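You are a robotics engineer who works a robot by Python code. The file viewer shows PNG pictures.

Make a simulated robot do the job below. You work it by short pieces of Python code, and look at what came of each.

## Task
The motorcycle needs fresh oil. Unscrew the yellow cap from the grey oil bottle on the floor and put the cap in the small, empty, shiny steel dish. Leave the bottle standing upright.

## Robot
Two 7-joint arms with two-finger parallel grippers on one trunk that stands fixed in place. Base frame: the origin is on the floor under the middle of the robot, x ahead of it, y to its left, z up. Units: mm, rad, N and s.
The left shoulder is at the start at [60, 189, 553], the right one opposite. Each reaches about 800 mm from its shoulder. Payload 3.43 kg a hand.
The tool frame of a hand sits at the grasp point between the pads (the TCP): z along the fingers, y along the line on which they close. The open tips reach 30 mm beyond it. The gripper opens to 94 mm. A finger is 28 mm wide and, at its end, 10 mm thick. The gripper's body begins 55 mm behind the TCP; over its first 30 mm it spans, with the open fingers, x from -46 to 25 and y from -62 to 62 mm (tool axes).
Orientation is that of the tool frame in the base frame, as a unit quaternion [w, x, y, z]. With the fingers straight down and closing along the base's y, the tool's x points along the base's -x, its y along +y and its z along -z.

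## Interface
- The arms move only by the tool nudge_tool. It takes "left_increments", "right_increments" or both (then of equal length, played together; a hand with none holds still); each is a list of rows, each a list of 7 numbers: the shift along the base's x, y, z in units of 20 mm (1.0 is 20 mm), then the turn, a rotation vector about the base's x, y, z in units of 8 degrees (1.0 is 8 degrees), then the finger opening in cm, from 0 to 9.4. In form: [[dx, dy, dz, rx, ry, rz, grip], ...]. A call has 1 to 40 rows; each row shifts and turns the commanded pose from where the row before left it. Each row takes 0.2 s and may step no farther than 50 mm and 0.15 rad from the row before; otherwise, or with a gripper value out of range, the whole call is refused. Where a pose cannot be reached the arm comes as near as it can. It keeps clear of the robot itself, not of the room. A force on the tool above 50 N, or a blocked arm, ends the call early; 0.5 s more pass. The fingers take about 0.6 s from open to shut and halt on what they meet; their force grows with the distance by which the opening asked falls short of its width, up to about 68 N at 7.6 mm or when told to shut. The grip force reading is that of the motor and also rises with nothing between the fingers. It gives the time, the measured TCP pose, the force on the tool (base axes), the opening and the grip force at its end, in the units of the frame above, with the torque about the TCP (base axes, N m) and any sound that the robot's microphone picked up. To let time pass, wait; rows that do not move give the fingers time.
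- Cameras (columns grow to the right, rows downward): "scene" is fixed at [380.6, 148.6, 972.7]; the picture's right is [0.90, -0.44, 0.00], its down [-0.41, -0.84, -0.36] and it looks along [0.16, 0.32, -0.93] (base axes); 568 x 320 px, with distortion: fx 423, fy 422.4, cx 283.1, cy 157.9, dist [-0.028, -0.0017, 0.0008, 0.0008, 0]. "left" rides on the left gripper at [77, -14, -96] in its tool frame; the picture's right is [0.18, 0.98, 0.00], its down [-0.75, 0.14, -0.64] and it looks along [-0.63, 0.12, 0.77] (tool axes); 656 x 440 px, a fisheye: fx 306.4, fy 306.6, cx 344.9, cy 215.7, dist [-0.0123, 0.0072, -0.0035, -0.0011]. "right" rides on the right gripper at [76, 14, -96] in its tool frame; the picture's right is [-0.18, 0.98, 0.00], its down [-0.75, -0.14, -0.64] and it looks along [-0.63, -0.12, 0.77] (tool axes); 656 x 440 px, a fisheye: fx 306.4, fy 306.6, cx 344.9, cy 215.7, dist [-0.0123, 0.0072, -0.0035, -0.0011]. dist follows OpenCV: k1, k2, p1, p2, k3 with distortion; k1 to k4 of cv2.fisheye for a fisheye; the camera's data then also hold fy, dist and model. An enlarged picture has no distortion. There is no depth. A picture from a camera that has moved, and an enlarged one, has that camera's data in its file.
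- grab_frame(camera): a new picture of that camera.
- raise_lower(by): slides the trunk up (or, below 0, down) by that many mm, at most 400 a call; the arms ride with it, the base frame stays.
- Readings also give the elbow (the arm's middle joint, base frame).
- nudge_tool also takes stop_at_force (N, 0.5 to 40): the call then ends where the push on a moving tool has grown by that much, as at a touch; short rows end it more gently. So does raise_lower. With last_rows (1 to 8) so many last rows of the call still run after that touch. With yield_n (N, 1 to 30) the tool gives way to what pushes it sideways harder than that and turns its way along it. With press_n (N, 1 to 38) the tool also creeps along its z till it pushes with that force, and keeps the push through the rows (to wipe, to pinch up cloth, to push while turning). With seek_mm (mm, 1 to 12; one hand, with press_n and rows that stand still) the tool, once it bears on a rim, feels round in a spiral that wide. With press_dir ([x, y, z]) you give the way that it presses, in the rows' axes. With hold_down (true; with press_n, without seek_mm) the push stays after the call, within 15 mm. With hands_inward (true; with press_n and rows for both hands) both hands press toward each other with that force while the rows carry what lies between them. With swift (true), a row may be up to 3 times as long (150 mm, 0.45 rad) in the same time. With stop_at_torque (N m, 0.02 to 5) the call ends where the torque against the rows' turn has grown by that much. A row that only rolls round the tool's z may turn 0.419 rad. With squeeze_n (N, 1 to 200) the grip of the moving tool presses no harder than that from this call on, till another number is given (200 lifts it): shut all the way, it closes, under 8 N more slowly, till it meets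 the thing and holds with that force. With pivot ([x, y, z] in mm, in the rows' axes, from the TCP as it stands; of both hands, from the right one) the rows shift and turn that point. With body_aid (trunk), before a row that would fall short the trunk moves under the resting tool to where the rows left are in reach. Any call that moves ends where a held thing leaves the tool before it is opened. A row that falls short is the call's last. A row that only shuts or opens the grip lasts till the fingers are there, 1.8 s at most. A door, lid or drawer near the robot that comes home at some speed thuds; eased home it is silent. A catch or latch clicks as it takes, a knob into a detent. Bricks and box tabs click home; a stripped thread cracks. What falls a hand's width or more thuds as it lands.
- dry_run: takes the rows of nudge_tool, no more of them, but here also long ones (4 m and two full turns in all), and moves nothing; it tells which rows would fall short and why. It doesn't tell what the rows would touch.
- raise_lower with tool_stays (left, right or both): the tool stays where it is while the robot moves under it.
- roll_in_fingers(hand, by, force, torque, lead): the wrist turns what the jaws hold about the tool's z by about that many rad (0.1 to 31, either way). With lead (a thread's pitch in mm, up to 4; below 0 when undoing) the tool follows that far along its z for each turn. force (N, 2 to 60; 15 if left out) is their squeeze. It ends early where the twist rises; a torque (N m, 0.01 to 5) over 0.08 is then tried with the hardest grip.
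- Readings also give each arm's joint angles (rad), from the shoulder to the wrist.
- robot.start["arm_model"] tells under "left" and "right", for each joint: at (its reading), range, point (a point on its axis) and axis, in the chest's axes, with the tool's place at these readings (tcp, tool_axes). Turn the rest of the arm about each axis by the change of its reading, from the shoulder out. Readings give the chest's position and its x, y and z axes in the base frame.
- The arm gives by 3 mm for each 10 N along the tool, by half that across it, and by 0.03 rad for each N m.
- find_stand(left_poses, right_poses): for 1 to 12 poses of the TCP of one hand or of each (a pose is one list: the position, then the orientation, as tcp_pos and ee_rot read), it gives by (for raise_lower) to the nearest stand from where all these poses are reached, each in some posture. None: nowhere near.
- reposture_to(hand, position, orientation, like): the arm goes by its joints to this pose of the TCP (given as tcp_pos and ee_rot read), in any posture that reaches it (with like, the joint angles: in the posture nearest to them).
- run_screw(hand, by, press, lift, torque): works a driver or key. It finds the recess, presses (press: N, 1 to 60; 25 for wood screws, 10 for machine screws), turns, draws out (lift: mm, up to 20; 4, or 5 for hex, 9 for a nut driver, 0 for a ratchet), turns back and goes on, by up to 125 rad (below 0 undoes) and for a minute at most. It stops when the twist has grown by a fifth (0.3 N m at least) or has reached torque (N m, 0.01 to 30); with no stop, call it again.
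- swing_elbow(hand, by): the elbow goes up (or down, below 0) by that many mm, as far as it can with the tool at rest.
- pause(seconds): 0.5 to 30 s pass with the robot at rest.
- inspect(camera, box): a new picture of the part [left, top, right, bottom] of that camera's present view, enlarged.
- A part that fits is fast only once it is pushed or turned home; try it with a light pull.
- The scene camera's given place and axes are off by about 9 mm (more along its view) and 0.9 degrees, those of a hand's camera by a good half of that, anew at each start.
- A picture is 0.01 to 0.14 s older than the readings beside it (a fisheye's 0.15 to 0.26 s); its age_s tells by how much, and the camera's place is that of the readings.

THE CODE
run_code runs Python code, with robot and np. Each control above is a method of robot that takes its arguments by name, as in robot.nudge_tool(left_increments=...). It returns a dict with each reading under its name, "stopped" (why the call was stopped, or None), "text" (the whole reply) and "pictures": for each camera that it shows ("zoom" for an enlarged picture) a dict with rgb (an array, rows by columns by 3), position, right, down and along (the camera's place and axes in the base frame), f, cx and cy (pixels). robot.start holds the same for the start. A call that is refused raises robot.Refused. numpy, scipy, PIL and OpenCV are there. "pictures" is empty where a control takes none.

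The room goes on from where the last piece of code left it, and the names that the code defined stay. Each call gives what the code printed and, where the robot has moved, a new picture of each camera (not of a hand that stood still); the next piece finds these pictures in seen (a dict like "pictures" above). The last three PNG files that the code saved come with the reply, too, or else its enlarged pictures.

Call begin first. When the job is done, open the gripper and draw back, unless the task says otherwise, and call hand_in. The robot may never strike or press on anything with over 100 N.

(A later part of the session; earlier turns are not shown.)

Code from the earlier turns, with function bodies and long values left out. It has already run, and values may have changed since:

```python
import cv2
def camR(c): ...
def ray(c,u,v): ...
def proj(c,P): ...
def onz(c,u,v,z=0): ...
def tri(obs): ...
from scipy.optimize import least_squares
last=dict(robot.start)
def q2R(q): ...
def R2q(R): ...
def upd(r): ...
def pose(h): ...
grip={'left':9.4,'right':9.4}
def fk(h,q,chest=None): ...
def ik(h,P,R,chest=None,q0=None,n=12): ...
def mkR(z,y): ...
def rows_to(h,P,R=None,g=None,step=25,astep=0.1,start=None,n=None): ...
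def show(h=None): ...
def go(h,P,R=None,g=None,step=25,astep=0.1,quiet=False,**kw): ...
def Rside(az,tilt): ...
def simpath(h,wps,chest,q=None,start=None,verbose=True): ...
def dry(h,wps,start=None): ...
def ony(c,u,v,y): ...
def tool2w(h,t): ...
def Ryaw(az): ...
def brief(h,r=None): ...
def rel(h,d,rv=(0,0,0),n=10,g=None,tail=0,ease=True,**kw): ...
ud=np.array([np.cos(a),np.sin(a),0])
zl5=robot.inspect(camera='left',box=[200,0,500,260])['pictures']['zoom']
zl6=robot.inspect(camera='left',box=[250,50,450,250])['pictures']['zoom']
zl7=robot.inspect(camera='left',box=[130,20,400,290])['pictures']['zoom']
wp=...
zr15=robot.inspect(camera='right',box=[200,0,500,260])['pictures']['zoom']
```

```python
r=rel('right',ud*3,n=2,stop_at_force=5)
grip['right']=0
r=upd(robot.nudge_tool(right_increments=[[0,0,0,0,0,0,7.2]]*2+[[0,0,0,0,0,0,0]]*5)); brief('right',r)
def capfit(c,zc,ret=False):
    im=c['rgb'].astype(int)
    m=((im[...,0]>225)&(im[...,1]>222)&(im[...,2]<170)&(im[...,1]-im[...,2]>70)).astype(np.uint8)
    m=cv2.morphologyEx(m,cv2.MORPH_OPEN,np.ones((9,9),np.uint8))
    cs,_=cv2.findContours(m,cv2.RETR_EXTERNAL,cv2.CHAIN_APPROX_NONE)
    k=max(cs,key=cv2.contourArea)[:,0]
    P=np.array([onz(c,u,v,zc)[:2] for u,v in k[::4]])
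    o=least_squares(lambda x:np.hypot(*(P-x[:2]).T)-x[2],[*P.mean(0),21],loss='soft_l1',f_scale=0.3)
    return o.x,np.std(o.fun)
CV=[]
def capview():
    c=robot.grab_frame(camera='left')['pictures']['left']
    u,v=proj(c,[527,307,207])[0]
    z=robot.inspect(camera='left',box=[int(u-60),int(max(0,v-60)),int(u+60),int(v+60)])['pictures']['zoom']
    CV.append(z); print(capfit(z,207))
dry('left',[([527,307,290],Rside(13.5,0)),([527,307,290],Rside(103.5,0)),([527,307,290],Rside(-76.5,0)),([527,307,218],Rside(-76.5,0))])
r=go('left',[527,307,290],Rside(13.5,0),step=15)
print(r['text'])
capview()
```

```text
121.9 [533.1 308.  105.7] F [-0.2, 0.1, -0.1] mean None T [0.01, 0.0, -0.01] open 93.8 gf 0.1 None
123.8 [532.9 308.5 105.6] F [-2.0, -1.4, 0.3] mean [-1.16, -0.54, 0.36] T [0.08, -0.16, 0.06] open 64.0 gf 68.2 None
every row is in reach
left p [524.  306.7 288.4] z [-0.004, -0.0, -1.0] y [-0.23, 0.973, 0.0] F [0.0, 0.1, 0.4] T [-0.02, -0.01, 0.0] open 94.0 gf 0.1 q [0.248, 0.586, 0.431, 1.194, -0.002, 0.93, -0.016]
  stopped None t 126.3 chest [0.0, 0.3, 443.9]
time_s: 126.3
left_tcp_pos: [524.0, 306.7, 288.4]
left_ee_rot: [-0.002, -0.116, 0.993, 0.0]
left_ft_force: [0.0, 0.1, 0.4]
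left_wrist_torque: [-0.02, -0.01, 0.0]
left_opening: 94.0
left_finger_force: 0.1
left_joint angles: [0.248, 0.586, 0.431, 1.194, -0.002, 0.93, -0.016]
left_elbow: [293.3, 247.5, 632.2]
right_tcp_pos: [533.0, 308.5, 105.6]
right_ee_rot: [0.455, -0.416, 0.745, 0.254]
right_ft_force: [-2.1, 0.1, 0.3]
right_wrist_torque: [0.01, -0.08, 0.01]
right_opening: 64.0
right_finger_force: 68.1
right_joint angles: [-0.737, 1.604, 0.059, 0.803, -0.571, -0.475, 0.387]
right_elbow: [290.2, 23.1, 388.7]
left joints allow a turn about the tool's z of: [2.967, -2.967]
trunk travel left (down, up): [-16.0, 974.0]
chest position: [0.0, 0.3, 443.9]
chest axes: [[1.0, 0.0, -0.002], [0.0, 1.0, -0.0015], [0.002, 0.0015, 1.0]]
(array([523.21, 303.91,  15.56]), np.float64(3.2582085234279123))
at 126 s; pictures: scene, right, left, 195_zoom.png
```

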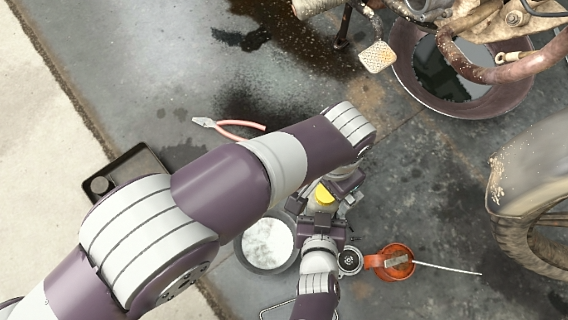

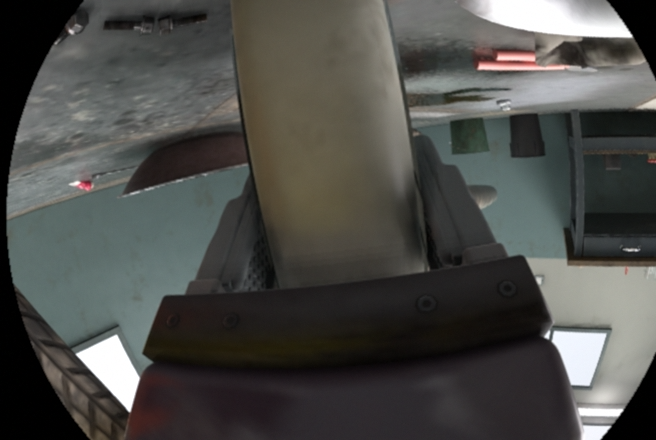

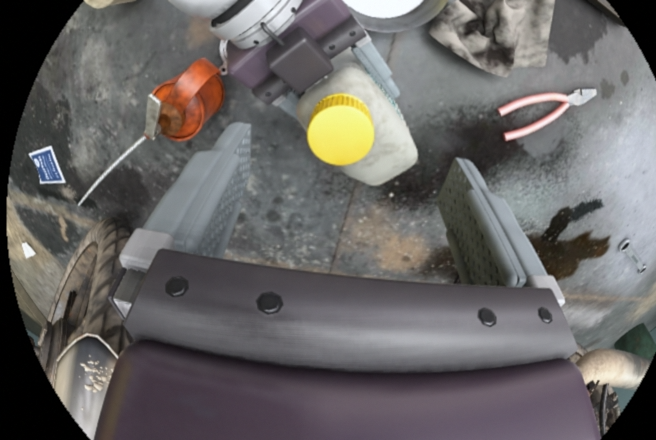

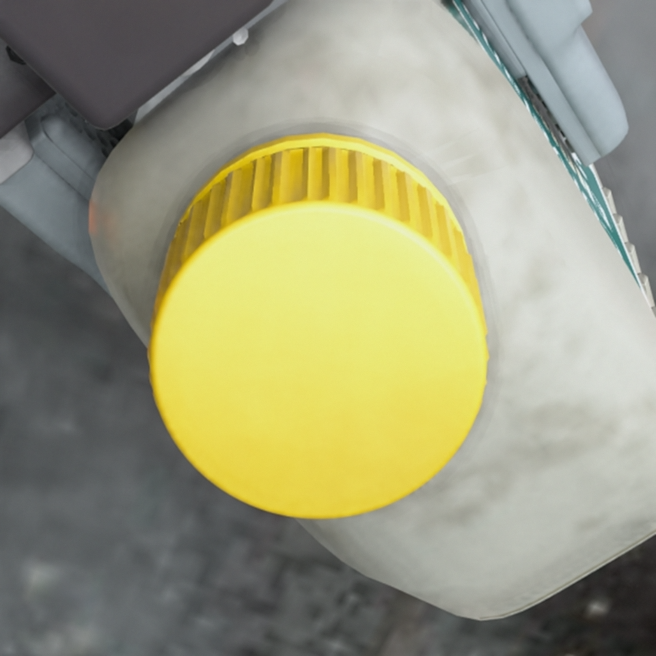

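```python
def capedge(c):
    im=cv2.GaussianBlur(c['rgb'],(3,3),0).astype(int)
    m=((im[...,0]-im[...,2]>60)&(im[...,1]-im[...,2]>50)).astype(np.uint8)
    m=cv2.morphologyEx(m,cv2.MORPH_OPEN,np.ones((7,7),np.uint8))
    cs,_=cv2.findContours(m,cv2.RETR_EXTERNAL,cv2.CHAIN_APPROX_NONE)
    k=max(cs,key=cv2.contourArea)[:,0]
    w=k[:,0].max()-k[:,0].min()
    return k[k[:,1]>k[:,1].max()-0.5*w][::4]
def capfit(c,zc):
    P=np.array([onz(c,u,v,zc)[:2] for u,v in capedge(c)])
    o=least_squares(lambda x:np.hypot(*(P-x[:2]).T)-x[2],[*P.mean(0),21],loss='soft_l1',f_scale=0.3)
    return o.x,np.std(o.fun)
print(capfit(CV[0],207),capfit(zl6,207))
r=go('left',[527,307,290],Rside(103.5,0),astep=0.14);capview()
r=go('left',[527,307,290],Rside(13.5,0),astep=0.14)
r=go('left',[527,307,290],Rside(-76.5,0),astep=0.14);capview()
for zc in (203,207,211): print(zc,[capfit(c,zc)[0] for c in CV+[zl6]])
```

```text
(array([529.41, 306.37,  21.4 ]), np.float64(0.05285005875620545)) (array([525.34, 307.17,  21.22]), np.float64(0.09387183074793842))
left p [527.3 307.6 290.6] z [-0.002, 0.001, -1.0] y [-0.972, -0.234, 0.001] F [-0.1, 0.0, 0.2] T [-0.02, -0.01, 0.0] open 94.0 gf 0.1 q [0.246, 0.592, 0.422, 1.189, -0.002, 0.941, 1.56]
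  stopped None t 129.1 chest [0.0, 0.3, 443.9]
(array([529.9 , 303.96,  21.59]), np.float64(0.05092634345116853))
left p [526.6 304.7 289. ] z [-0.0, 0.002, -1.0] y [-0.23, 0.973, 0.002] F [-0.8, 1.0, 0.5] T [-0.01, 0.02, 0.0] open 94.0 gf 0.0 q [0.241, 0.59, 0.422, 1.197, -0.002, 0.93, -0.005]
  stopped None t 131.9 chest [0.0, 0.3, 443.9]
left p [526.8 307.4 291.5] z [-0.002, -0.003, -1.0] y [0.972, 0.234, -0.003] F [0.4, 0.4, 0.0] T [0.0, 0.05, 0.02] open 94.0 gf 0.1 q [0.25, 0.599, 0.412, 1.19, 0.003, 0.942, -1.588]
  stopped None t 134.6 chest [0.0, 0.3, 443.9]
(array([533.05, 309.36,  21.48]), np.float64(0.055661586473997354))
203 [array([531.13, 307.07,  21.88]), array([529.26, 305.44,  22.07]), array([533.9 , 307.8 ,  21.96]), array([527.48, 308.03,  21.58])]
207 [array([529.41, 306.37,  21.4 ]), array([529.9 , 303.96,  21.59]), array([533.05, 309.36,  21.48]), array([525.34, 307.17,  21.22])]
211 [array([527.69, 305.66,  20.92]), array([530.53, 302.48,  21.12]), array([532.19, 310.92,  21.01]), array([523.2 , 306.3 ,  20.86])]
at 135 s; pictures: scene, left, 199_zoom.png, 203_zoom.png
```

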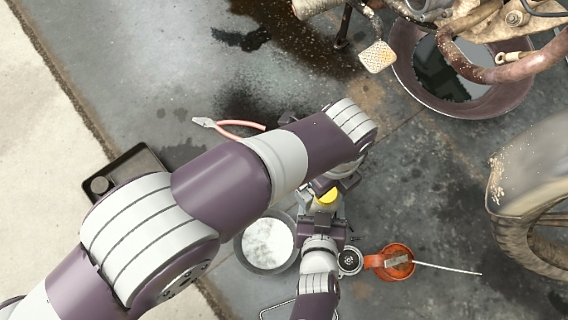

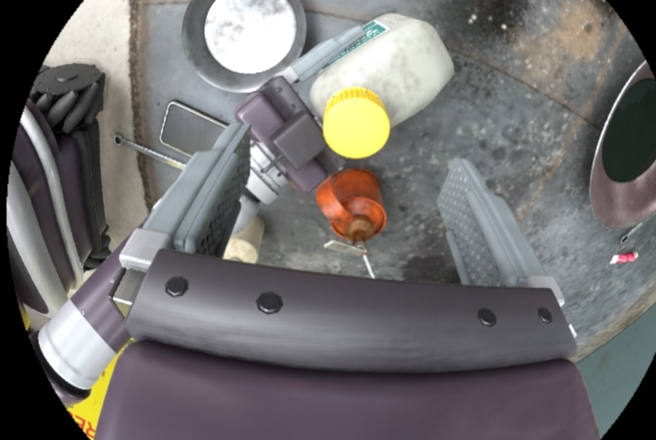

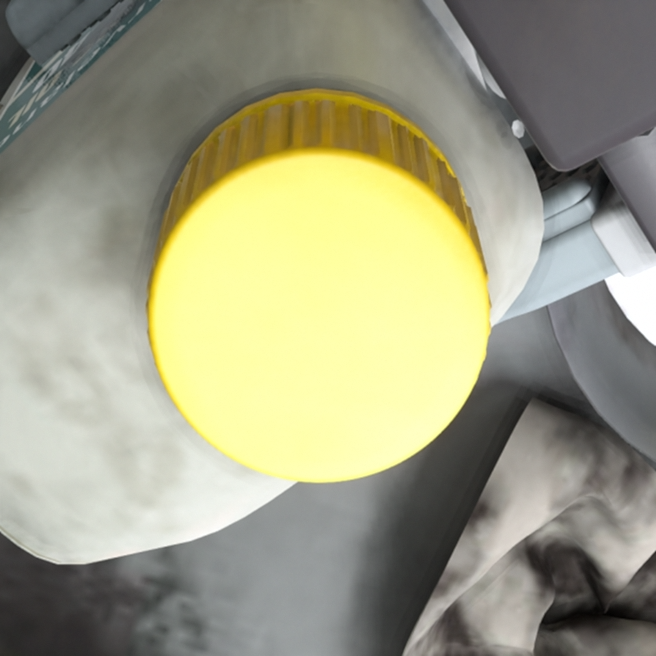

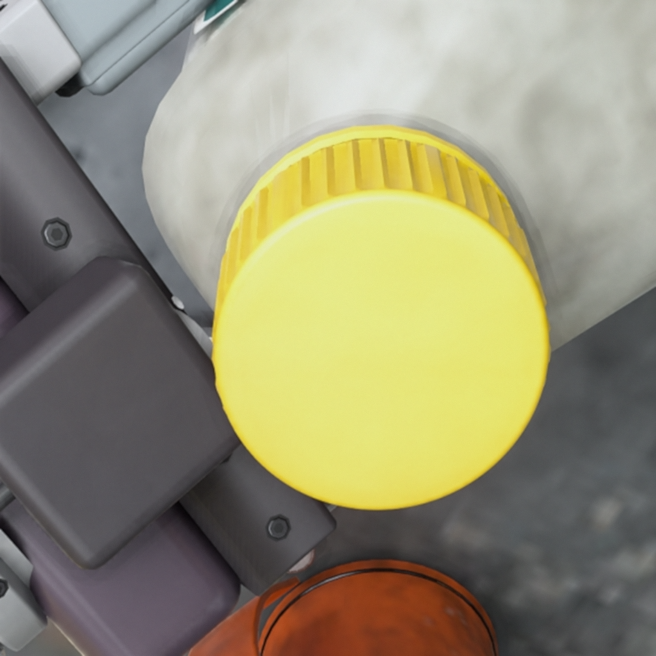

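```python
C=np.array([531.5,306.6])
r=go('left',[*C,262],Rside(-130,0),g=1.5,astep=0.14)
r=upd(robot.nudge_tool(left_increments=[[0,0,0,0,0,0,1.5]]*2))
r=go('left',[*C,246],Rside(-130,0),step=6)
r=upd(robot.nudge_tool(left_increments=[[0,0,-0.05,0,0,0,1.5]]*20,stop_at_force=3)); brief('left',r); brief('right',r)
print(r['text'][:300])
```

```text
left p [531.3 306.  262.1] z [-0.003, -0.003, -1.0] y [0.765, -0.644, 0.0] F [-0.1, -0.7, -0.2] T [-0.03, 0.02, 0.06] open 15.7 gf 0.2 q [0.246, 0.658, 0.428, 1.168, 0.002, 0.888, -2.517]
  stopped None t 136.6 chest [0.0, 0.3, 443.9]
left p [531.7 306.8 245.7] z [-0.001, 0.002, -1.0] y [0.767, -0.642, -0.002] F [-0.8, -0.2, 0.2] T [0.02, 0.0, 0.0] open 15.7 gf 0.1 q [0.243, 0.667, 0.452, 1.15, -0.005, 0.869, -2.505]
  stopped None t 138.1 chest [0.3, 1.3, 435.7]
139.7 [532.6 307.5 242.4] F [-0.2, -0.1, 0.2] mean None T [0.01, 0.05, -0.02] open 15.7 gf 0.1 stopped in row 5 (left hand): the force on the tool changed by as much as was asked; the commanded pose now lies on the row's line, as far along as the tool got
139.7 [534.5 308.  104.2] F [-1.8, -1.4, 1.2] mean None T [-0.12, 0.04, 0.07] open 64.0 gf 68.2 stopped in row 5 (left hand): the force on the tool changed by as much as was asked; the commanded pose now lies on the row's line, as far along as the tool got
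time_s: 139.7
left_tcp_pos: [532.6, 307.5, 242.4]
left_ee_rot: [-0.001, 0.906, 0.423, 0.0]
left_ft_force: [-0.2, -0.1, 0.2]
left_wrist_torque: [0.01, 0.05, -0.02]
left_opening: 15.7
left_finger_force: 0.1
left_joint angles: [0.244, 0.672, 0.454, 1.148, -0.005, 0.866, -2.508]
left_elbow: [307.9, 250.
at 140 s; pictures: scene, left
```

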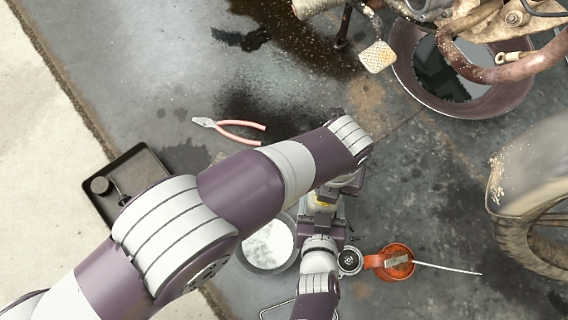

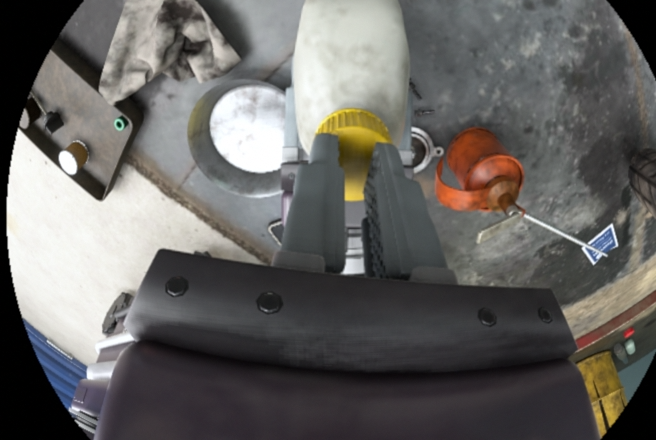

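```python
for i in range(9):
    r=upd(robot.nudge_tool(left_increments=[[0,0,-0.05,0,0,0,1.5]]+[[0,0,0,0,0,0,1.5]]*2)); brief('left',r)
    if r['left_mean force'][2]>5: break
brief('right',r)
zl17=robot.inspect(camera='left',box=[290,80,420,220])['pictures']['zoom']
```

```text
140.4 [531.4 305.9 242.3] F [1.5, 0.8, 2.1] mean [0.16, 0.82, 3.34] T [0.05, 0.0, -0.02] open 15.7 gf 0.1 None
141.1 [531.3 306.1 242.2] F [0.2, -0.5, 5.0] mean [0.64, -1.63, 5.16] T [-0.07, -0.03, 0.07] open 15.7 gf 0.0 None
141.1 [534.4 308.1 104.1] F [-1.4, -0.1, 0.3] mean [-1.78, 0.35, -0.02] T [-0.25, 0.03, 0.12] open 64.0 gf 68.0 None
at 141 s; pictures: scene, 212_zoom.png
```

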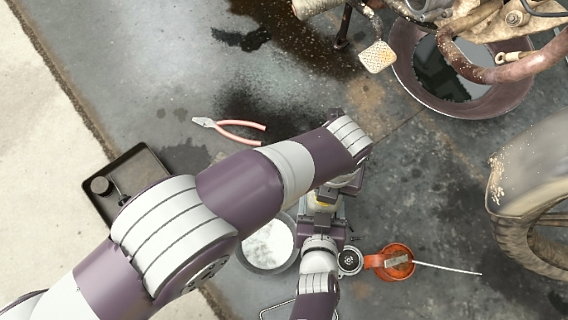

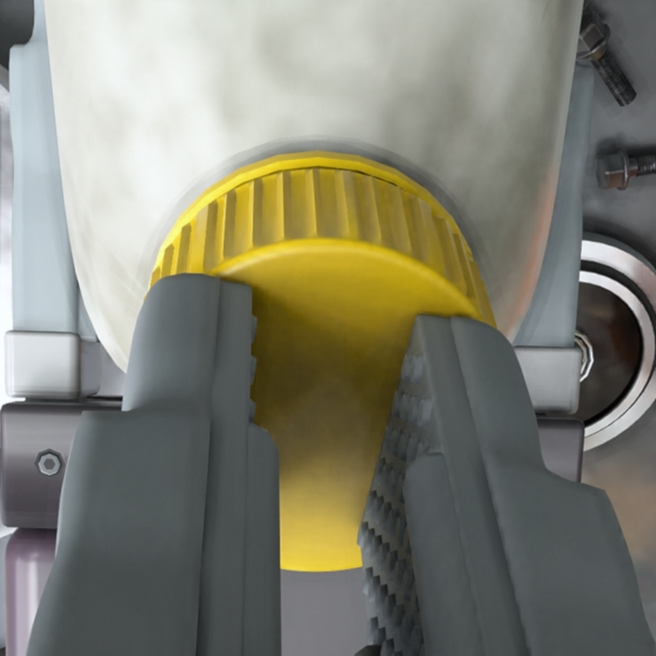

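```python
r=rel('left',[0,0,7],n=2)
grip['left']=6.2
r=upd(robot.nudge_tool(left_increments=[[0,0,0,0,0,0,6.2]]*3)); brief('left')
zl18=robot.inspect(camera='left',box=[270,70,440,240])['pictures']['zoom']
r=go('left',[532.2,306.6,224.5],Rside(-130,0),step=5,stop_at_force=5)
zl19=robot.inspect(camera='left',box=[260,70,450,260])['pictures']['zoom']
print(capfit(zl18,207))
```

```text
141.9 [531.2 308.  248.5] F [-0.1, -0.1, -0.1] mean None T [0.01, 0.02, 0.01] open 15.7 gf 0.0 None
143.1 [531.  307.9 247.1] F [-0.1, -1.0, 0.4] mean None T [0.01, -0.05, 0.02] open 61.8 gf 0.1 None
left p [530.7 305.6 224.5] z [-0.003, 0.001, -1.0] y [0.767, -0.642, -0.003] F [0.4, 0.6, -1.0] T [0.01, 0.0, 0.05] open 61.8 gf 0.0 q [0.241, 0.7, 0.468, 1.141, -0.005, 0.829, -2.505]
  stopped None t 144.6 chest [0.3, 1.3, 435.7]
(array([533.39, 304.01,  21.73]), np.float64(0.06495799168925731))
at 145 s; pictures: scene, left, 216_zoom.png, 218_zoom.png
```

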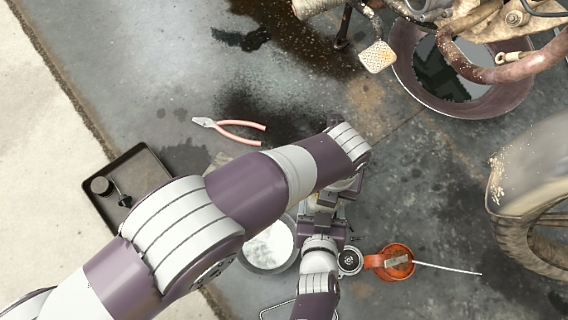

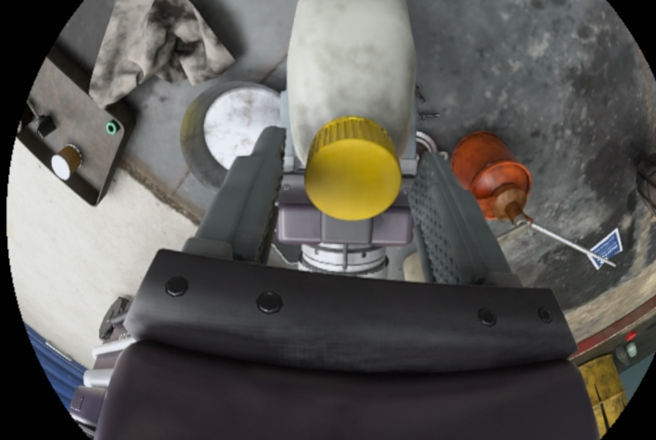

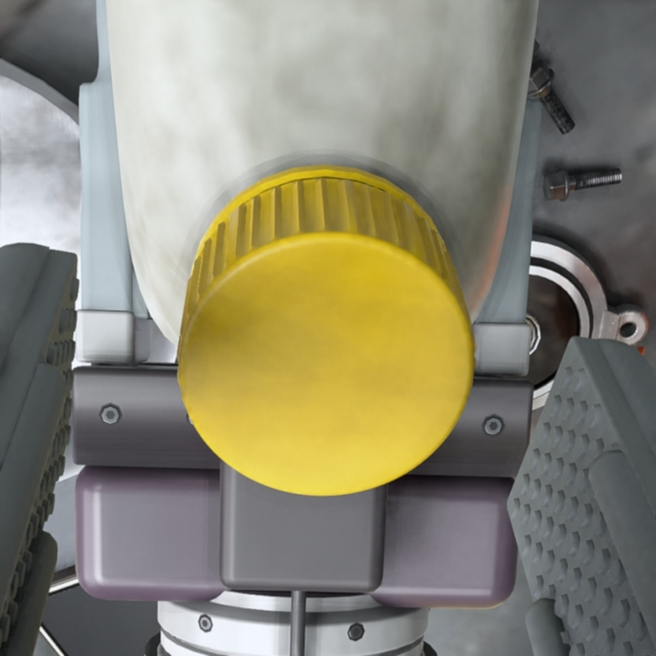

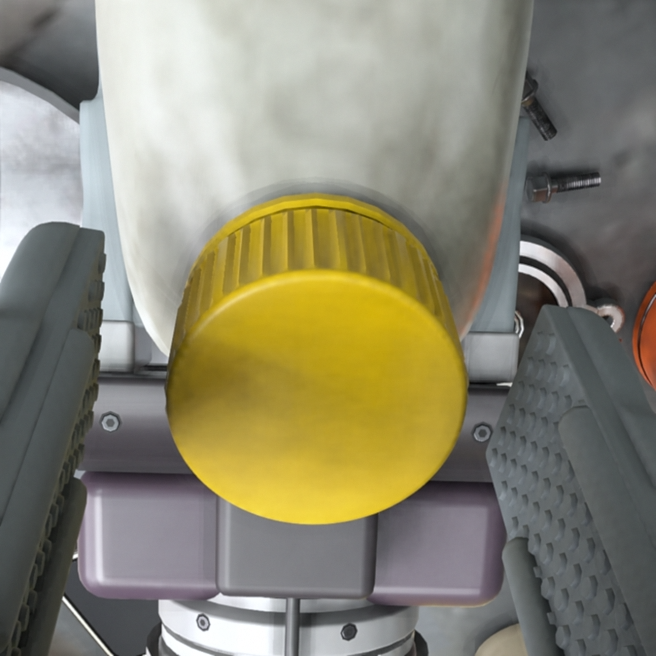

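```python
r=rel('left',[1.3,0.8,0],n=1,tail=1)
grip['left']=0
r=upd(robot.nudge_tool(left_increments=[[0,0,0,0,0,0,4.9]]*2+[[0,0,0,0,0,0,0]]*5)); brief('left',r); brief('right',r)
def az(h):
    M=pose(h)[1].as_matrix(); return np.degrees(np.arctan2(-M[0,1],M[1,1]))
print(az('left'),az('right'))
for i in range(4):
    r=upd(robot.nudge_tool(left_increments=[[0,0,0,0,0,2/8,0]]*3+[[0,0,0,0,0,0,0]]*2,stop_at_torque=2.0))
    brief('left',r); brief('right',r); print('  az',round(az('left'),1),round(az('right'),1),[l for l in r['text'].split('\n') if 'sound' in l or 'heard' in l])
    if r['stopped']: break
zl20=robot.inspect(camera='left',box=[260,70,450,260])['pictures']['zoom']
```

```text
145.2 [534.9 306.5 225.3] F [1.3, 0.8, -0.2] mean None T [-0.01, -0.03, 0.02] open 61.8 gf 0.1 None
147.2 [534.  306.8 223.4] F [-2.6, -0.2, 1.0] mean [-0.96, 0.04, 0.32] T [0.1, 0.0, 0.05] open 39.5 gf 67.5 None
147.2 [534.8 307.8 104.2] F [1.6, -0.8, 0.1] mean [0.14, -0.71, 0.87] T [-0.06, -0.04, -0.01] open 64.0 gf 67.6 None
-129.94551600705972 58.16831724089822
148.7 [533.7 306.7 223.5] F [-4.1, -1.8, 0.3] mean [-4.23, -1.91, 0.11] T [-0.15, -0.02, -0.94] open 39.5 gf 68.5 None
148.7 [534.4 307.7 104.4] F [5.3, -0.1, 0.1] mean [5.12, -0.33, 0.24] T [0.01, 0.05, 0.82] open 64.0 gf 68.1 None
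  az -125.9 59.6 []
149.8 [533.6 306.8 223.6] F [-3.8, -0.7, -0.3] mean [-4.18, -0.76, 0.11] T [0.0, -0.17, -0.88] open 39.5 gf 68.2 None
149.8 [534.3 307.8 104.4] F [5.2, -0.4, 0.4] mean [5.26, 0.06, 0.34] T [0.04, 0.09, 0.82] open 64.0 gf 67.6 None
  az -119.6 59.7 []
150.9 [534.1 306.3 223.8] F [-3.4, 0.0, 0.7] mean [-4.14, 1.1, -0.49] T [0.1, -0.06, -0.63] open 39.5 gf 67.6 None
150.9 [534.4 307.7 104.5] F [5.4, -0.8, 0.7] mean [5.15, -0.14, 0.6] T [0.1, 0.21, 0.66] open 64.0 gf 68.4 None
  az -113.4 59.4 []
152.1 [533.9 306.5 223.9] F [-3.9, 0.3, -1.3] mean [-3.54, 0.3, -0.19] T [0.13, 0.0, -0.32] open 39.5 gf 67.8 None
152.1 [534.4 307.9 104.5] F [3.2, -1.0, 2.0] mean [3.23, -0.09, 0.89] T [0.11, 0.2, 0.38] open 64.0 gf 68.4 None
  az -106.7 59.0 []
at 152 s; pictures: scene, left, 226_zoom.png
```

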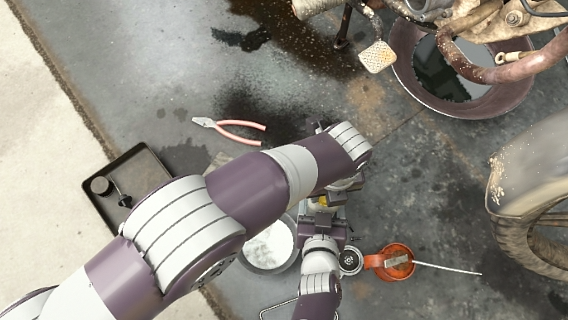

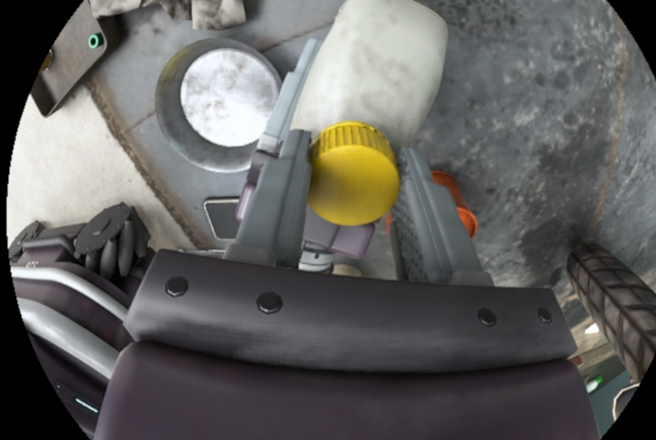

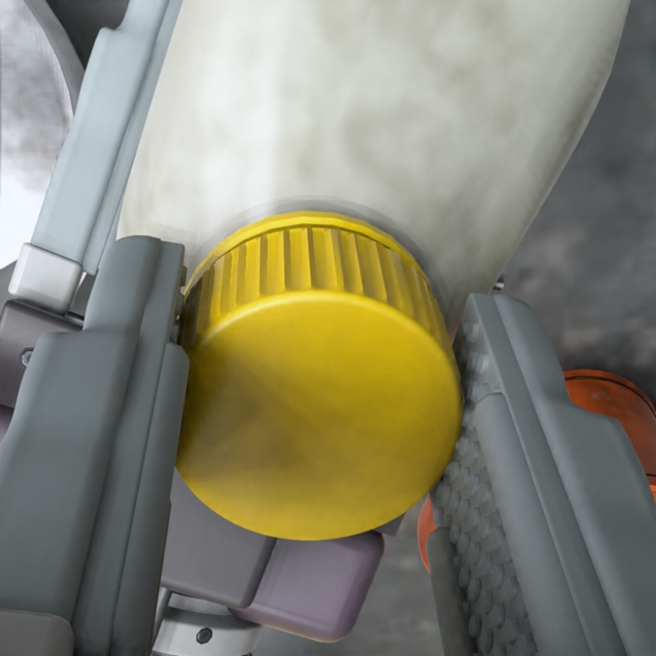

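```python
for i in range(6):
    fz=last['left_ft_force'][2] if i==0 else r['left_mean force'][2]
    dz=0.4+np.clip(0.15*(fz+1.5),-0.5,1.0)
    r=upd(robot.nudge_tool(left_increments=[[0,0,float(dz/20/6),0,0,7.5/8,0]]*6+[[0,0,0,0,0,0,0]]*2,stop_at_torque=1.0))
    brief('left',r); brief('right',r); print('  az',round(az('left'),1),round(az('right'),1),last['left_joint angles'][6])
    if r['stopped'] or np.linalg.norm(r['left_mean force'])>15: break
zl21=robot.inspect(camera='left',box=[260,70,450,260])['pictures']['zoom']
zs21=robot.inspect(camera='scene',box=[280,160,380,250])['pictures']['zoom']
```

```text
153.7 [533.2 307.2 225.7] F [-5.9, 0.5, 0.9] mean [-6.08, 0.25, 1.62] T [0.23, 0.28, -0.06] open 39.5 gf 68.0 None
153.7 [534.7 308.1 104.6] F [3.9, 0.7, 1.1] mean [3.27, 0.9, 1.27] T [0.12, 0.3, 0.2] open 64.0 gf 67.7 None
  az -61.1 58.6 -1.295
155.4 [532.6 306.2 226.8] F [-5.0, -2.2, -0.5] mean [-4.94, -2.55, -0.39] T [0.2, 0.2, -0.03] open 39.5 gf 68.1 None
155.4 [533.3 310.8 105.8] F [2.4, 3.9, 1.0] mean [2.97, 2.95, 2.12] T [-0.12, 0.26, 0.2] open 64.0 gf 67.7 None
  az -16.1 58.7 -0.517
157.1 [532.1 304.9 226.9] F [-4.1, -2.0, -2.5] mean [-4.92, -1.19, -2.69] T [0.18, 0.26, -0.06] open 39.5 gf 68.3 None
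157.1 [533.4 310.6 105.8] F [3.0, 2.8, 1.1] mean [3.05, 1.96, 1.85] T [-0.02, 0.19, 0.18] open 64.0 gf 68.2 None
  az 28.8 58.6 0.271
158.8 [532.3 304.4 227.2] F [-3.0, -2.0, -3.5] mean [-3.36, -2.79, -2.64] T [-0.03, 0.28, 0.0] open 39.5 gf 68.0 None
158.8 [533.3 310.7 105.6] F [0.9, 1.5, 2.4] mean [1.17, 2.64, 1.97] T [-0.06, 0.02, 0.13] open 64.0 gf 68.0 None
  az 73.7 58.7 1.051
160.6 [533.7 305.4 227.4] F [-3.4, -2.6, -1.6] mean [-2.53, -2.82, -0.99] T [-0.09, 0.26, -0.06] open 39.5 gf 68.1 None
160.6 [533.1 310.7 105.4] F [-1.1, 3.0, 2.5] mean [0.75, 3.06, 1.81] T [-0.04, -0.12, 0.12] open 64.0 gf 68.0 None
  az 119.0 58.6 1.827
162.3 [533.9 306.1 228.7] F [-2.5, -2.1, -1.0] mean [-2.32, -2.06, -1.12] T [-0.1, 0.25, -0.04] open 39.5 gf 68.2 None
162.3 [533.3 310.6 105.3] F [0.4, 2.4, 1.7] mean [0.72, 2.35, 1.83] T [0.04, -0.06, 0.15] open 64.0 gf 67.9 None
  az 163.8 58.4 2.608
at 162 s; pictures: scene, left, 234_zoom.png, 235_zoom.png
```

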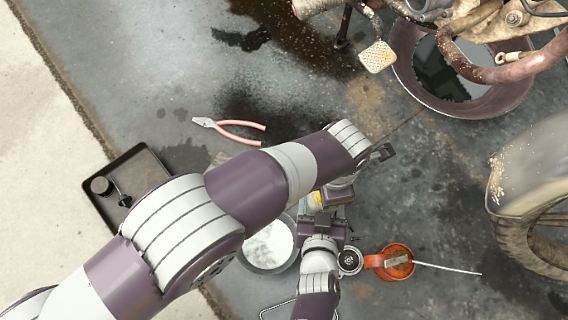

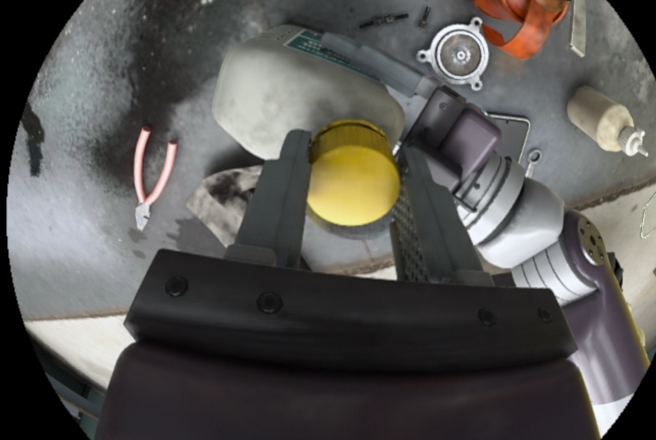

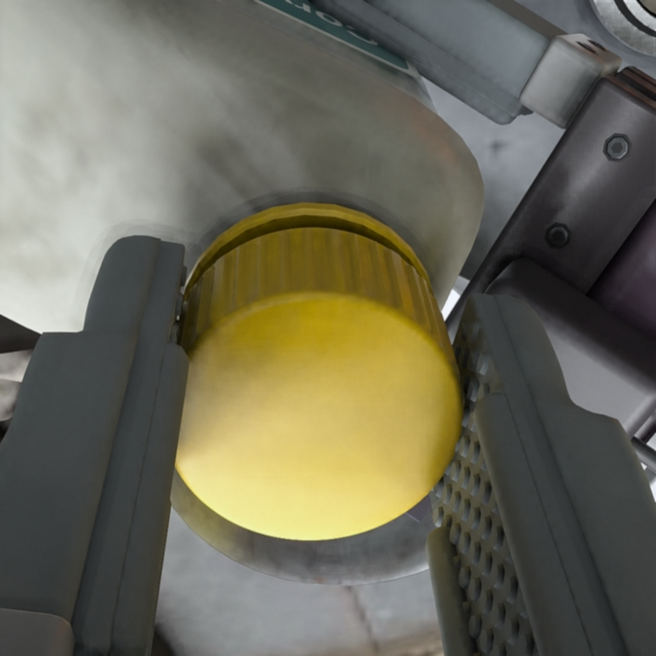

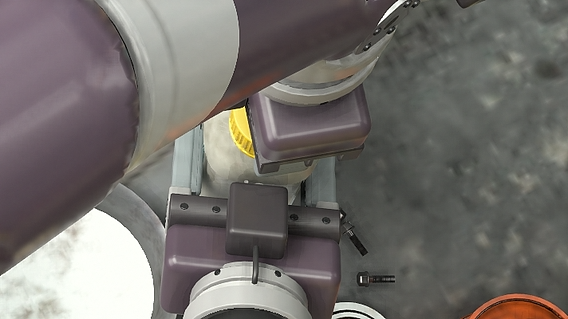

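```python
r=rel('left',[-1,-1,0],n=1,tail=2)
npull=0
for i in range(7):
    r=upd(robot.nudge_tool(left_increments=[[0,0,0.05,0,0,0,0]]+[[0,0,0,0,0,0,0]]*2)); brief('left',r); npull+=1
    if r['left_mean force'][2]<-6: break
brief('right',r)
zl22=robot.inspect(camera='left',box=[260,70,450,260])['pictures']['zoom']
```

```text
163.0 [533.7 304.2 228.2] F [0.9, 0.9, -2.2] mean [0.28, 0.81, -2.61] T [-0.04, 0.14, -0.04] open 39.5 gf 67.1 None
163.7 [533.4 303.7 228.2] F [3.2, 2.1, -8.2] mean [3.26, 1.48, -6.64] T [-0.02, 0.02, 0.0] open 39.5 gf 68.0 None
163.7 [534.1 309.  105.7] F [-3.0, 0.2, 2.0] mean [-3.67, 0.45, 2.81] T [0.0, -0.25, 0.02] open 64.0 gf 67.7 None
at 164 s; pictures: scene, 239_zoom.png
```

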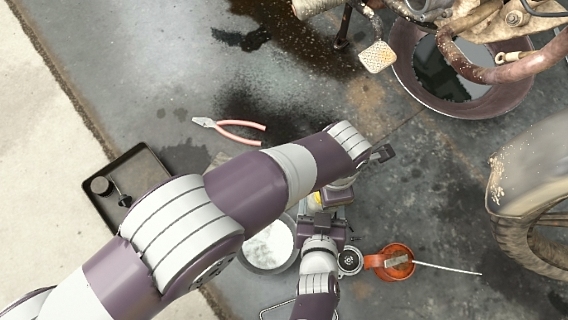

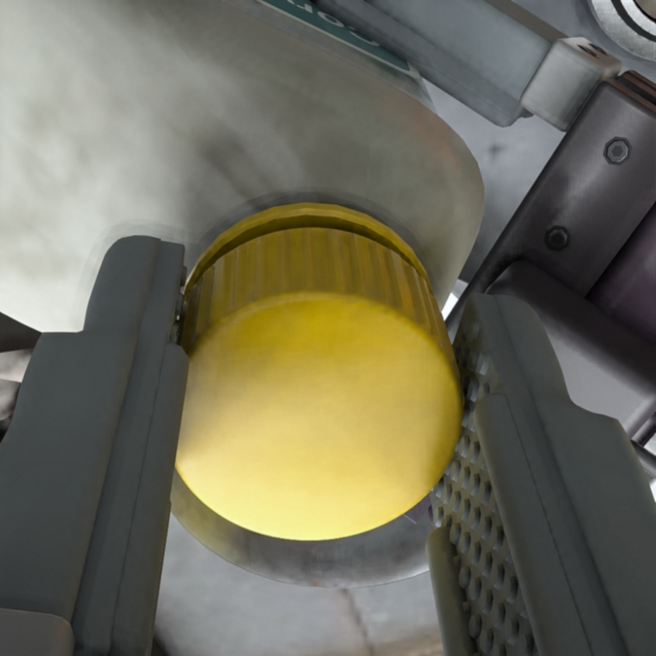

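```python
r=rel('left',[0.5,0.5,-1.5],n=1,tail=2)
def regrip():
    grip['left']=5.8
    r=upd(robot.nudge_tool(left_increments=[[0,0,0,0,0,0,5.8]]*3)); brief('left',r)
    a=az('left'); d=-130-a
    n=int(np.ceil(abs(d)/12))
    r=upd(robot.nudge_tool(left_increments=[[0,0,0,0,0,float(d/n/8),5.8]]*n+[[0,0,0,0,0,0,5.8]])); brief('left',r); print(az('left'))
    z=robot.inspect(camera='left',box=[260,70,450,260])['pictures']['zoom']
    grip['left']=0
    r=upd(robot.nudge_tool(left_increments=[[0,0,0,0,0,0,4.9]]*2+[[0,0,0,0,0,0,0]]*5)); brief('left',r); brief('right',r)
    return r
r=regrip()
def stroke(r,n=6):
  for i in range(n):
    F=np.array(r['left_mean force'])
    dz=0.5+np.clip(0.15*(F[2]+2.5),-0.5,1.0)
    dxy=np.clip(0.06*F[:2],-0.5,0.5)
    r=upd(robot.nudge_tool(left_increments=[[float(dxy[0]/20/6),float(dxy[1]/20/6),float(dz/20/6),0,0,8/8,0]]*6+[[0,0,0,0,0,0,0]]*2,stop_at_torque=1.0))
    brief('left',r); print('  az',round(az('left'),1),round(az('right'),1),last['left_joint angles'][6],r['right_mean force'])
    if r['stopped'] or np.linalg.norm(r['left_mean force'])>15: break
  return r
r=stroke(r)
zl23=robot.inspect(camera='left',box=[260,70,450,260])['pictures']['zoom']
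```

```text
164.4 [533.6 304.  228.1] F [0.6, 0.4, -4.5] mean [1.37, 0.47, -5.05] T [-0.09, 0.08, -0.06] open 39.5 gf 67.7 None
165.8 [533.4 304.2 228. ] F [0.4, 0.6, -0.4] mean [-0.29, -0.27, 0.53] T [-0.02, 0.02, 0.02] open 57.7 gf 0.0 None
171.3 [533.7 304.3 228.5] F [0.2, 0.0, 0.4] mean None T [0.0, -0.01, -0.01] open 57.7 gf 0.0 None
-129.94561816073795
173.3 [531.6 305.5 229. ] F [-2.4, -0.3, 1.0] mean [-1.04, -0.07, 0.38] T [0.08, -0.04, 0.01] open 39.6 gf 68.0 None
173.3 [534.1 309.4 105.9] F [2.3, -0.4, 0.5] mean [0.36, -0.6, 0.49] T [-0.11, -0.07, 0.02] open 64.0 gf 68.3 None
175.0 [531.9 305.5 228.9] F [-3.5, -2.0, 2.5] mean [-2.85, -2.0, 1.48] T [-0.01, 0.06, -0.03] open 39.6 gf 68.5 None
  az -82.0 58.4 -1.669 [2.2, 0.24, 0.22]
176.7 [532.4 305.3 229.1] F [-1.8, -1.1, -0.5] mean [-2.65, -0.08, -0.68] T [0.03, 0.08, 0.02] open 39.6 gf 67.8 None
  az -34.1 58.3 -0.833 [2.28, -0.09, 0.85]
178.4 [533.  305.7 230.7] F [-2.7, -2.9, 0.0] mean [-2.76, -2.11, 0.3] T [-0.07, 0.15, -0.02] open 39.6 gf 67.9 None
  az 14.4 58.1 0.009 [1.94, 0.53, 0.85]
180.1 [533.8 306.5 232. ] F [-1.1, -0.4, -0.7] mean [-1.5, -1.03, 0.27] T [-0.01, 0.06, -0.02] open 39.6 gf 67.6 None
  az 62.3 58.3 0.843 [1.48, 0.43, 0.99]
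181.8 [532.8 305.8 233.5] F [-0.6, -0.4, -0.4] mean [-0.65, 0.04, -0.22] T [0.03, 0.01, 0.04] open 39.6 gf 68.1 None
  az 110.2 58.3 1.682 [0.64, -0.01, 1.17]
183.5 [532.6 306.  234.1] F [-1.7, 0.3, -0.2] mean [-1.78, -0.27, -0.35] T [-0.01, 0.04, -0.04] open 39.6 gf 68.3 None
  az 158.2 58.3 2.515 [1.46, 0.01, 1.14]
at 184 s; pictures: scene, left, 244_zoom.png, 252_zoom.png
```

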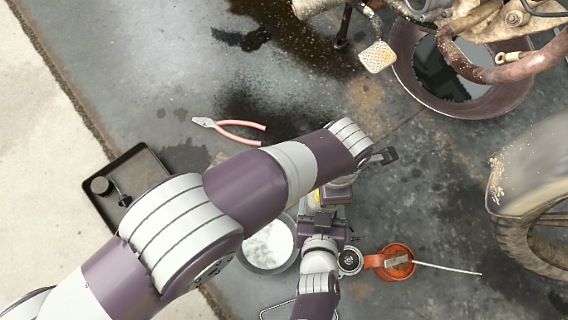

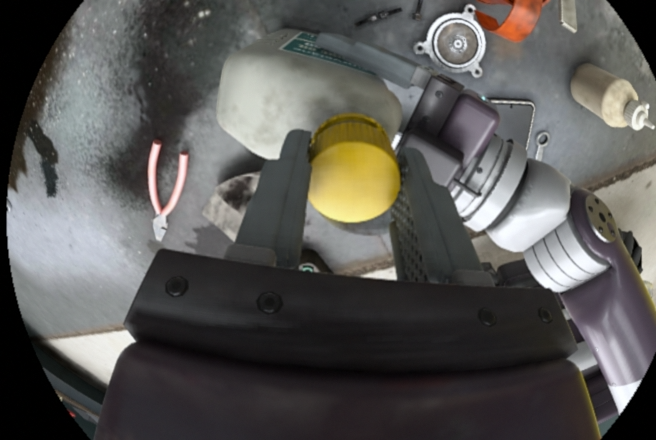

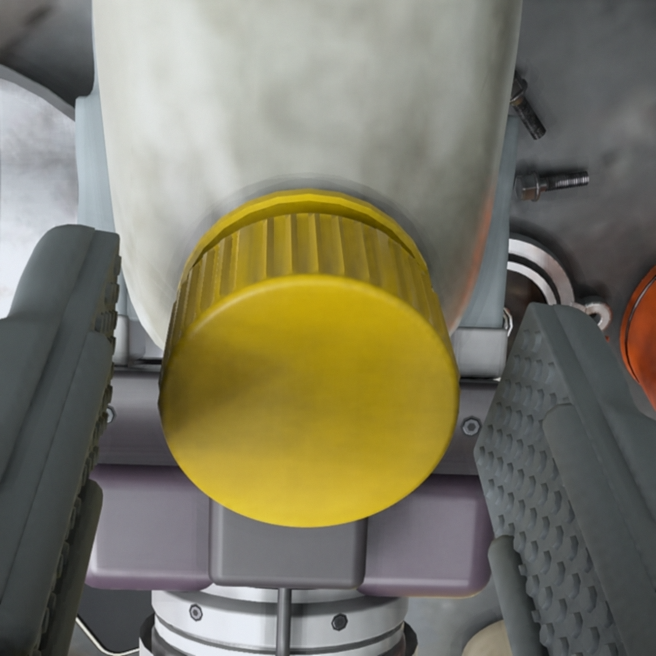

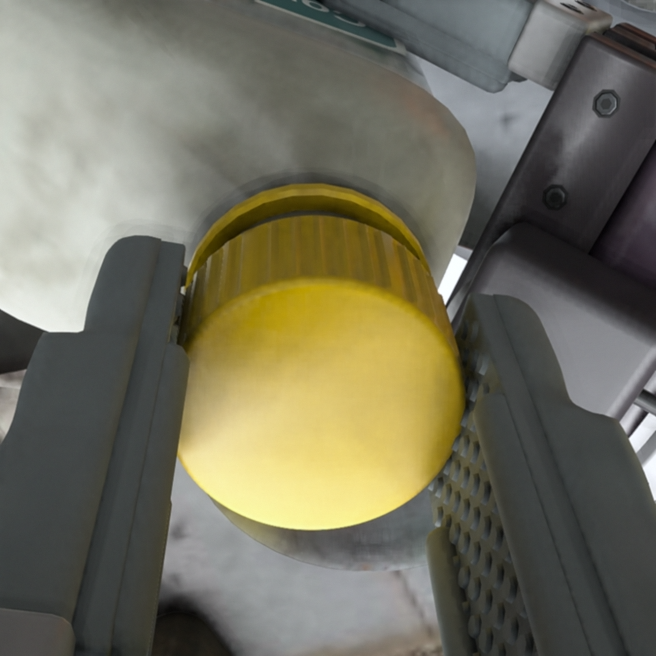

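```python
free=True
for i in range(12):
    d=1.0 if i<5 else 2.5
    r=upd(robot.nudge_tool(left_increments=[[0,0,d/20,0,0,0,0]]+[[0,0,0,0,0,0,0]]*2)); brief('left',r)
    if r['left_mean force'][2]<-5: free=False;break
print(free); brief('right',r)
zl24=robot.inspect(camera='left',box=[260,40,450,230])['pictures']['zoom']
```

```text
184.2 [533.5 306.5 236.1] F [-0.9, -1.0, -0.1] mean [-1.56, -0.31, -0.71] T [-0.01, 0.02, -0.03] open 39.6 gf 68.1 None
184.9 [533.6 306.5 236.2] F [-0.6, 0.4, -0.4] mean [-1.63, -0.23, -0.28] T [-0.01, 0.06, -0.02] open 39.6 gf 68.0 None
185.6 [533.7 306.4 236.3] F [-0.6, -0.4, 0.0] mean [-1.44, -0.21, -0.48] T [-0.05, 0.01, 0.01] open 39.6 gf 67.9 None
186.3 [533.7 305.2 236.7] F [-1.4, 0.6, -0.8] mean [-1.11, 0.21, -0.39] T [0.01, 0.03, -0.03] open 39.6 gf 67.8 None
187.0 [533.7 305.1 236.7] F [0.1, 0.3, 0.0] mean [0.06, 0.26, 0.03] T [-0.03, 0.02, 0.02] open 39.6 gf 68.0 None
187.7 [534.3 307.4 240.8] F [-0.4, -0.8, 0.0] mean [-0.43, 0.03, 0.49] T [-0.01, 0.04, 0.0] open 39.6 gf 67.8 None
188.4 [533.2 306.7 243.1] F [-0.9, -0.6, 0.4] mean [-0.17, 0.04, -0.05] T [-0.01, 0.03, 0.0] open 39.6 gf 67.9 None
189.1 [532.4 306.4 245.1] F [-0.2, -0.2, -0.5] mean [-0.25, 0.04, -0.27] T [-0.01, -0.02, -0.02] open 39.6 gf 68.2 None
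189.8 [533.  305.9 248.4] F [1.0, 0.5, -0.1] mean [-0.18, -0.23, 0.13] T [0.02, -0.03, -0.02] open 39.6 gf 68.4 None
190.5 [533.1 306.  249.9] F [-0.6, 0.0, 0.2] mean [0.13, -0.46, 0.13] T [-0.02, -0.05, -0.01] open 39.6 gf 68.2 None
191.2 [533.5 305.6 253.3] F [0.1, 0.9, 0.2] mean [-0.76, -0.19, -0.12] T [-0.02, 0.0, 0.01] open 39.6 gf 68.3 None
191.9 [531.4 304.4 255.9] F [0.7, 0.6, -0.4] mean [0.3, 0.12, 0.08] T [0.05, 0.02, 0.01] open 39.6 gf 68.0 None
True
191.9 [533.8 309.7 105.8] F [-2.2, -0.4, 1.2] mean [-0.68, -0.42, 0.85] T [-0.16, -0.02, -0.08] open 64.0 gf 67.7 None
at 192 s; pictures: scene, left, 266_zoom.png
```

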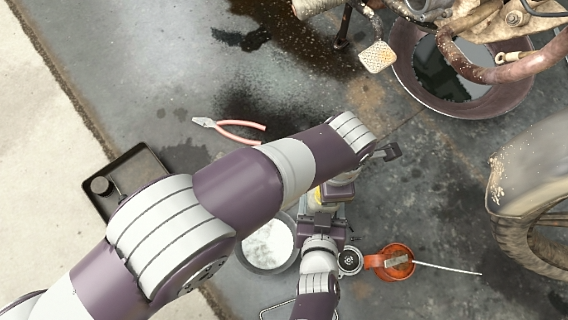

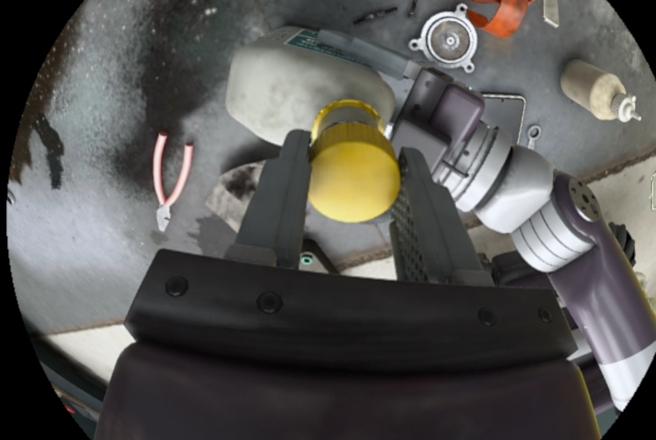

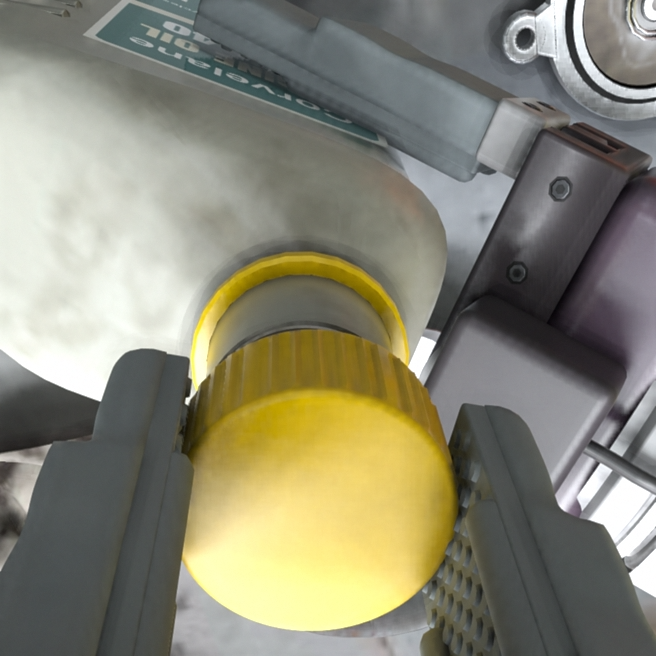

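```python
r=rel('left',[0,0,35],n=5)
grip['right']=9.4
r=upd(robot.nudge_tool(right_increments=[[0,0,0,0,0,0,7.2]]*2+[[0,0,0,0,0,0,9.4]]*2)); brief('right')
r=rel('right',-ud*50+[0,0,40],n=8,stop_at_force=6)
r=rel('right',-ud*50+[0,0,50],n=6)
r=go('right',[410,30,270],Rside(50,60))
r=go('left',[500,306,305],Rside(90,0),astep=0.14)
r=go('left',[410,302,290],Rside(18,0),astep=0.14)
zl25=robot.inspect(camera='left',box=[200,0,500,290])['pictures']['zoom']
```

```text
193.2 [533.7 307.1 292.5] F [0.1, 0.2, 0.5] mean None T [0.01, 0.0, -0.02] open 39.6 gf 67.9 None
194.6 [533.9 309.1 106.1] F [-0.3, 0.1, 0.2] mean None T [-0.01, 0.03, 0.02] open 94.3 gf 0.1 None
197.7 [507.7 269.2 146.1] F [0.0, -0.2, -0.1] mean None T [0.0, 0.01, -0.05] open 94.3 gf 0.0 None
199.4 [481.3 225.4 193.5] F [-0.4, -1.0, 0.3] mean None T [-0.01, 0.0, 0.03] open 94.3 gf 0.1 None
right p [412.   29.  271.4] z [0.556, 0.665, -0.499] y [-0.766, 0.643, 0.004] F [-0.1, -0.2, 0.3] T [-0.01, -0.02, 0.01] open 94.3 gf 0.0 q [-0.335, 0.389, 0.583, 2.15, -0.545, -1.035, 0.014]
  stopped None t 201.7 chest [0.2, 0.9, 435.7]
left p [499.6 305.1 304.7] z [-0.001, -0.004, -1.0] y [-1.0, -0.004, 0.001] F [-0.1, -0.3, 1.1] T [-0.01, 0.02, 0.03] open 39.5 gf 68.2 q [0.258, 0.48, 0.424, 1.321, 0.003, 0.916, 1.314]
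  stopped None t 204.0 chest [0.1, 0.9, 435.7]
left p [411.4 303.6 288. ] z [0.001, -0.006, -1.0] y [-0.306, 0.952, -0.006] F [0.1, 0.4, 0.4] T [0.02, -0.02, 0.0] open 39.5 gf 67.5 q [0.319, 0.187, 0.571, 1.667, 0.01, 0.714, -0.016]
  stopped None t 206.4 chest [0.2, 0.6, 428.9]
at 206 s; pictures: scene, right, left, 275_zoom.png
```

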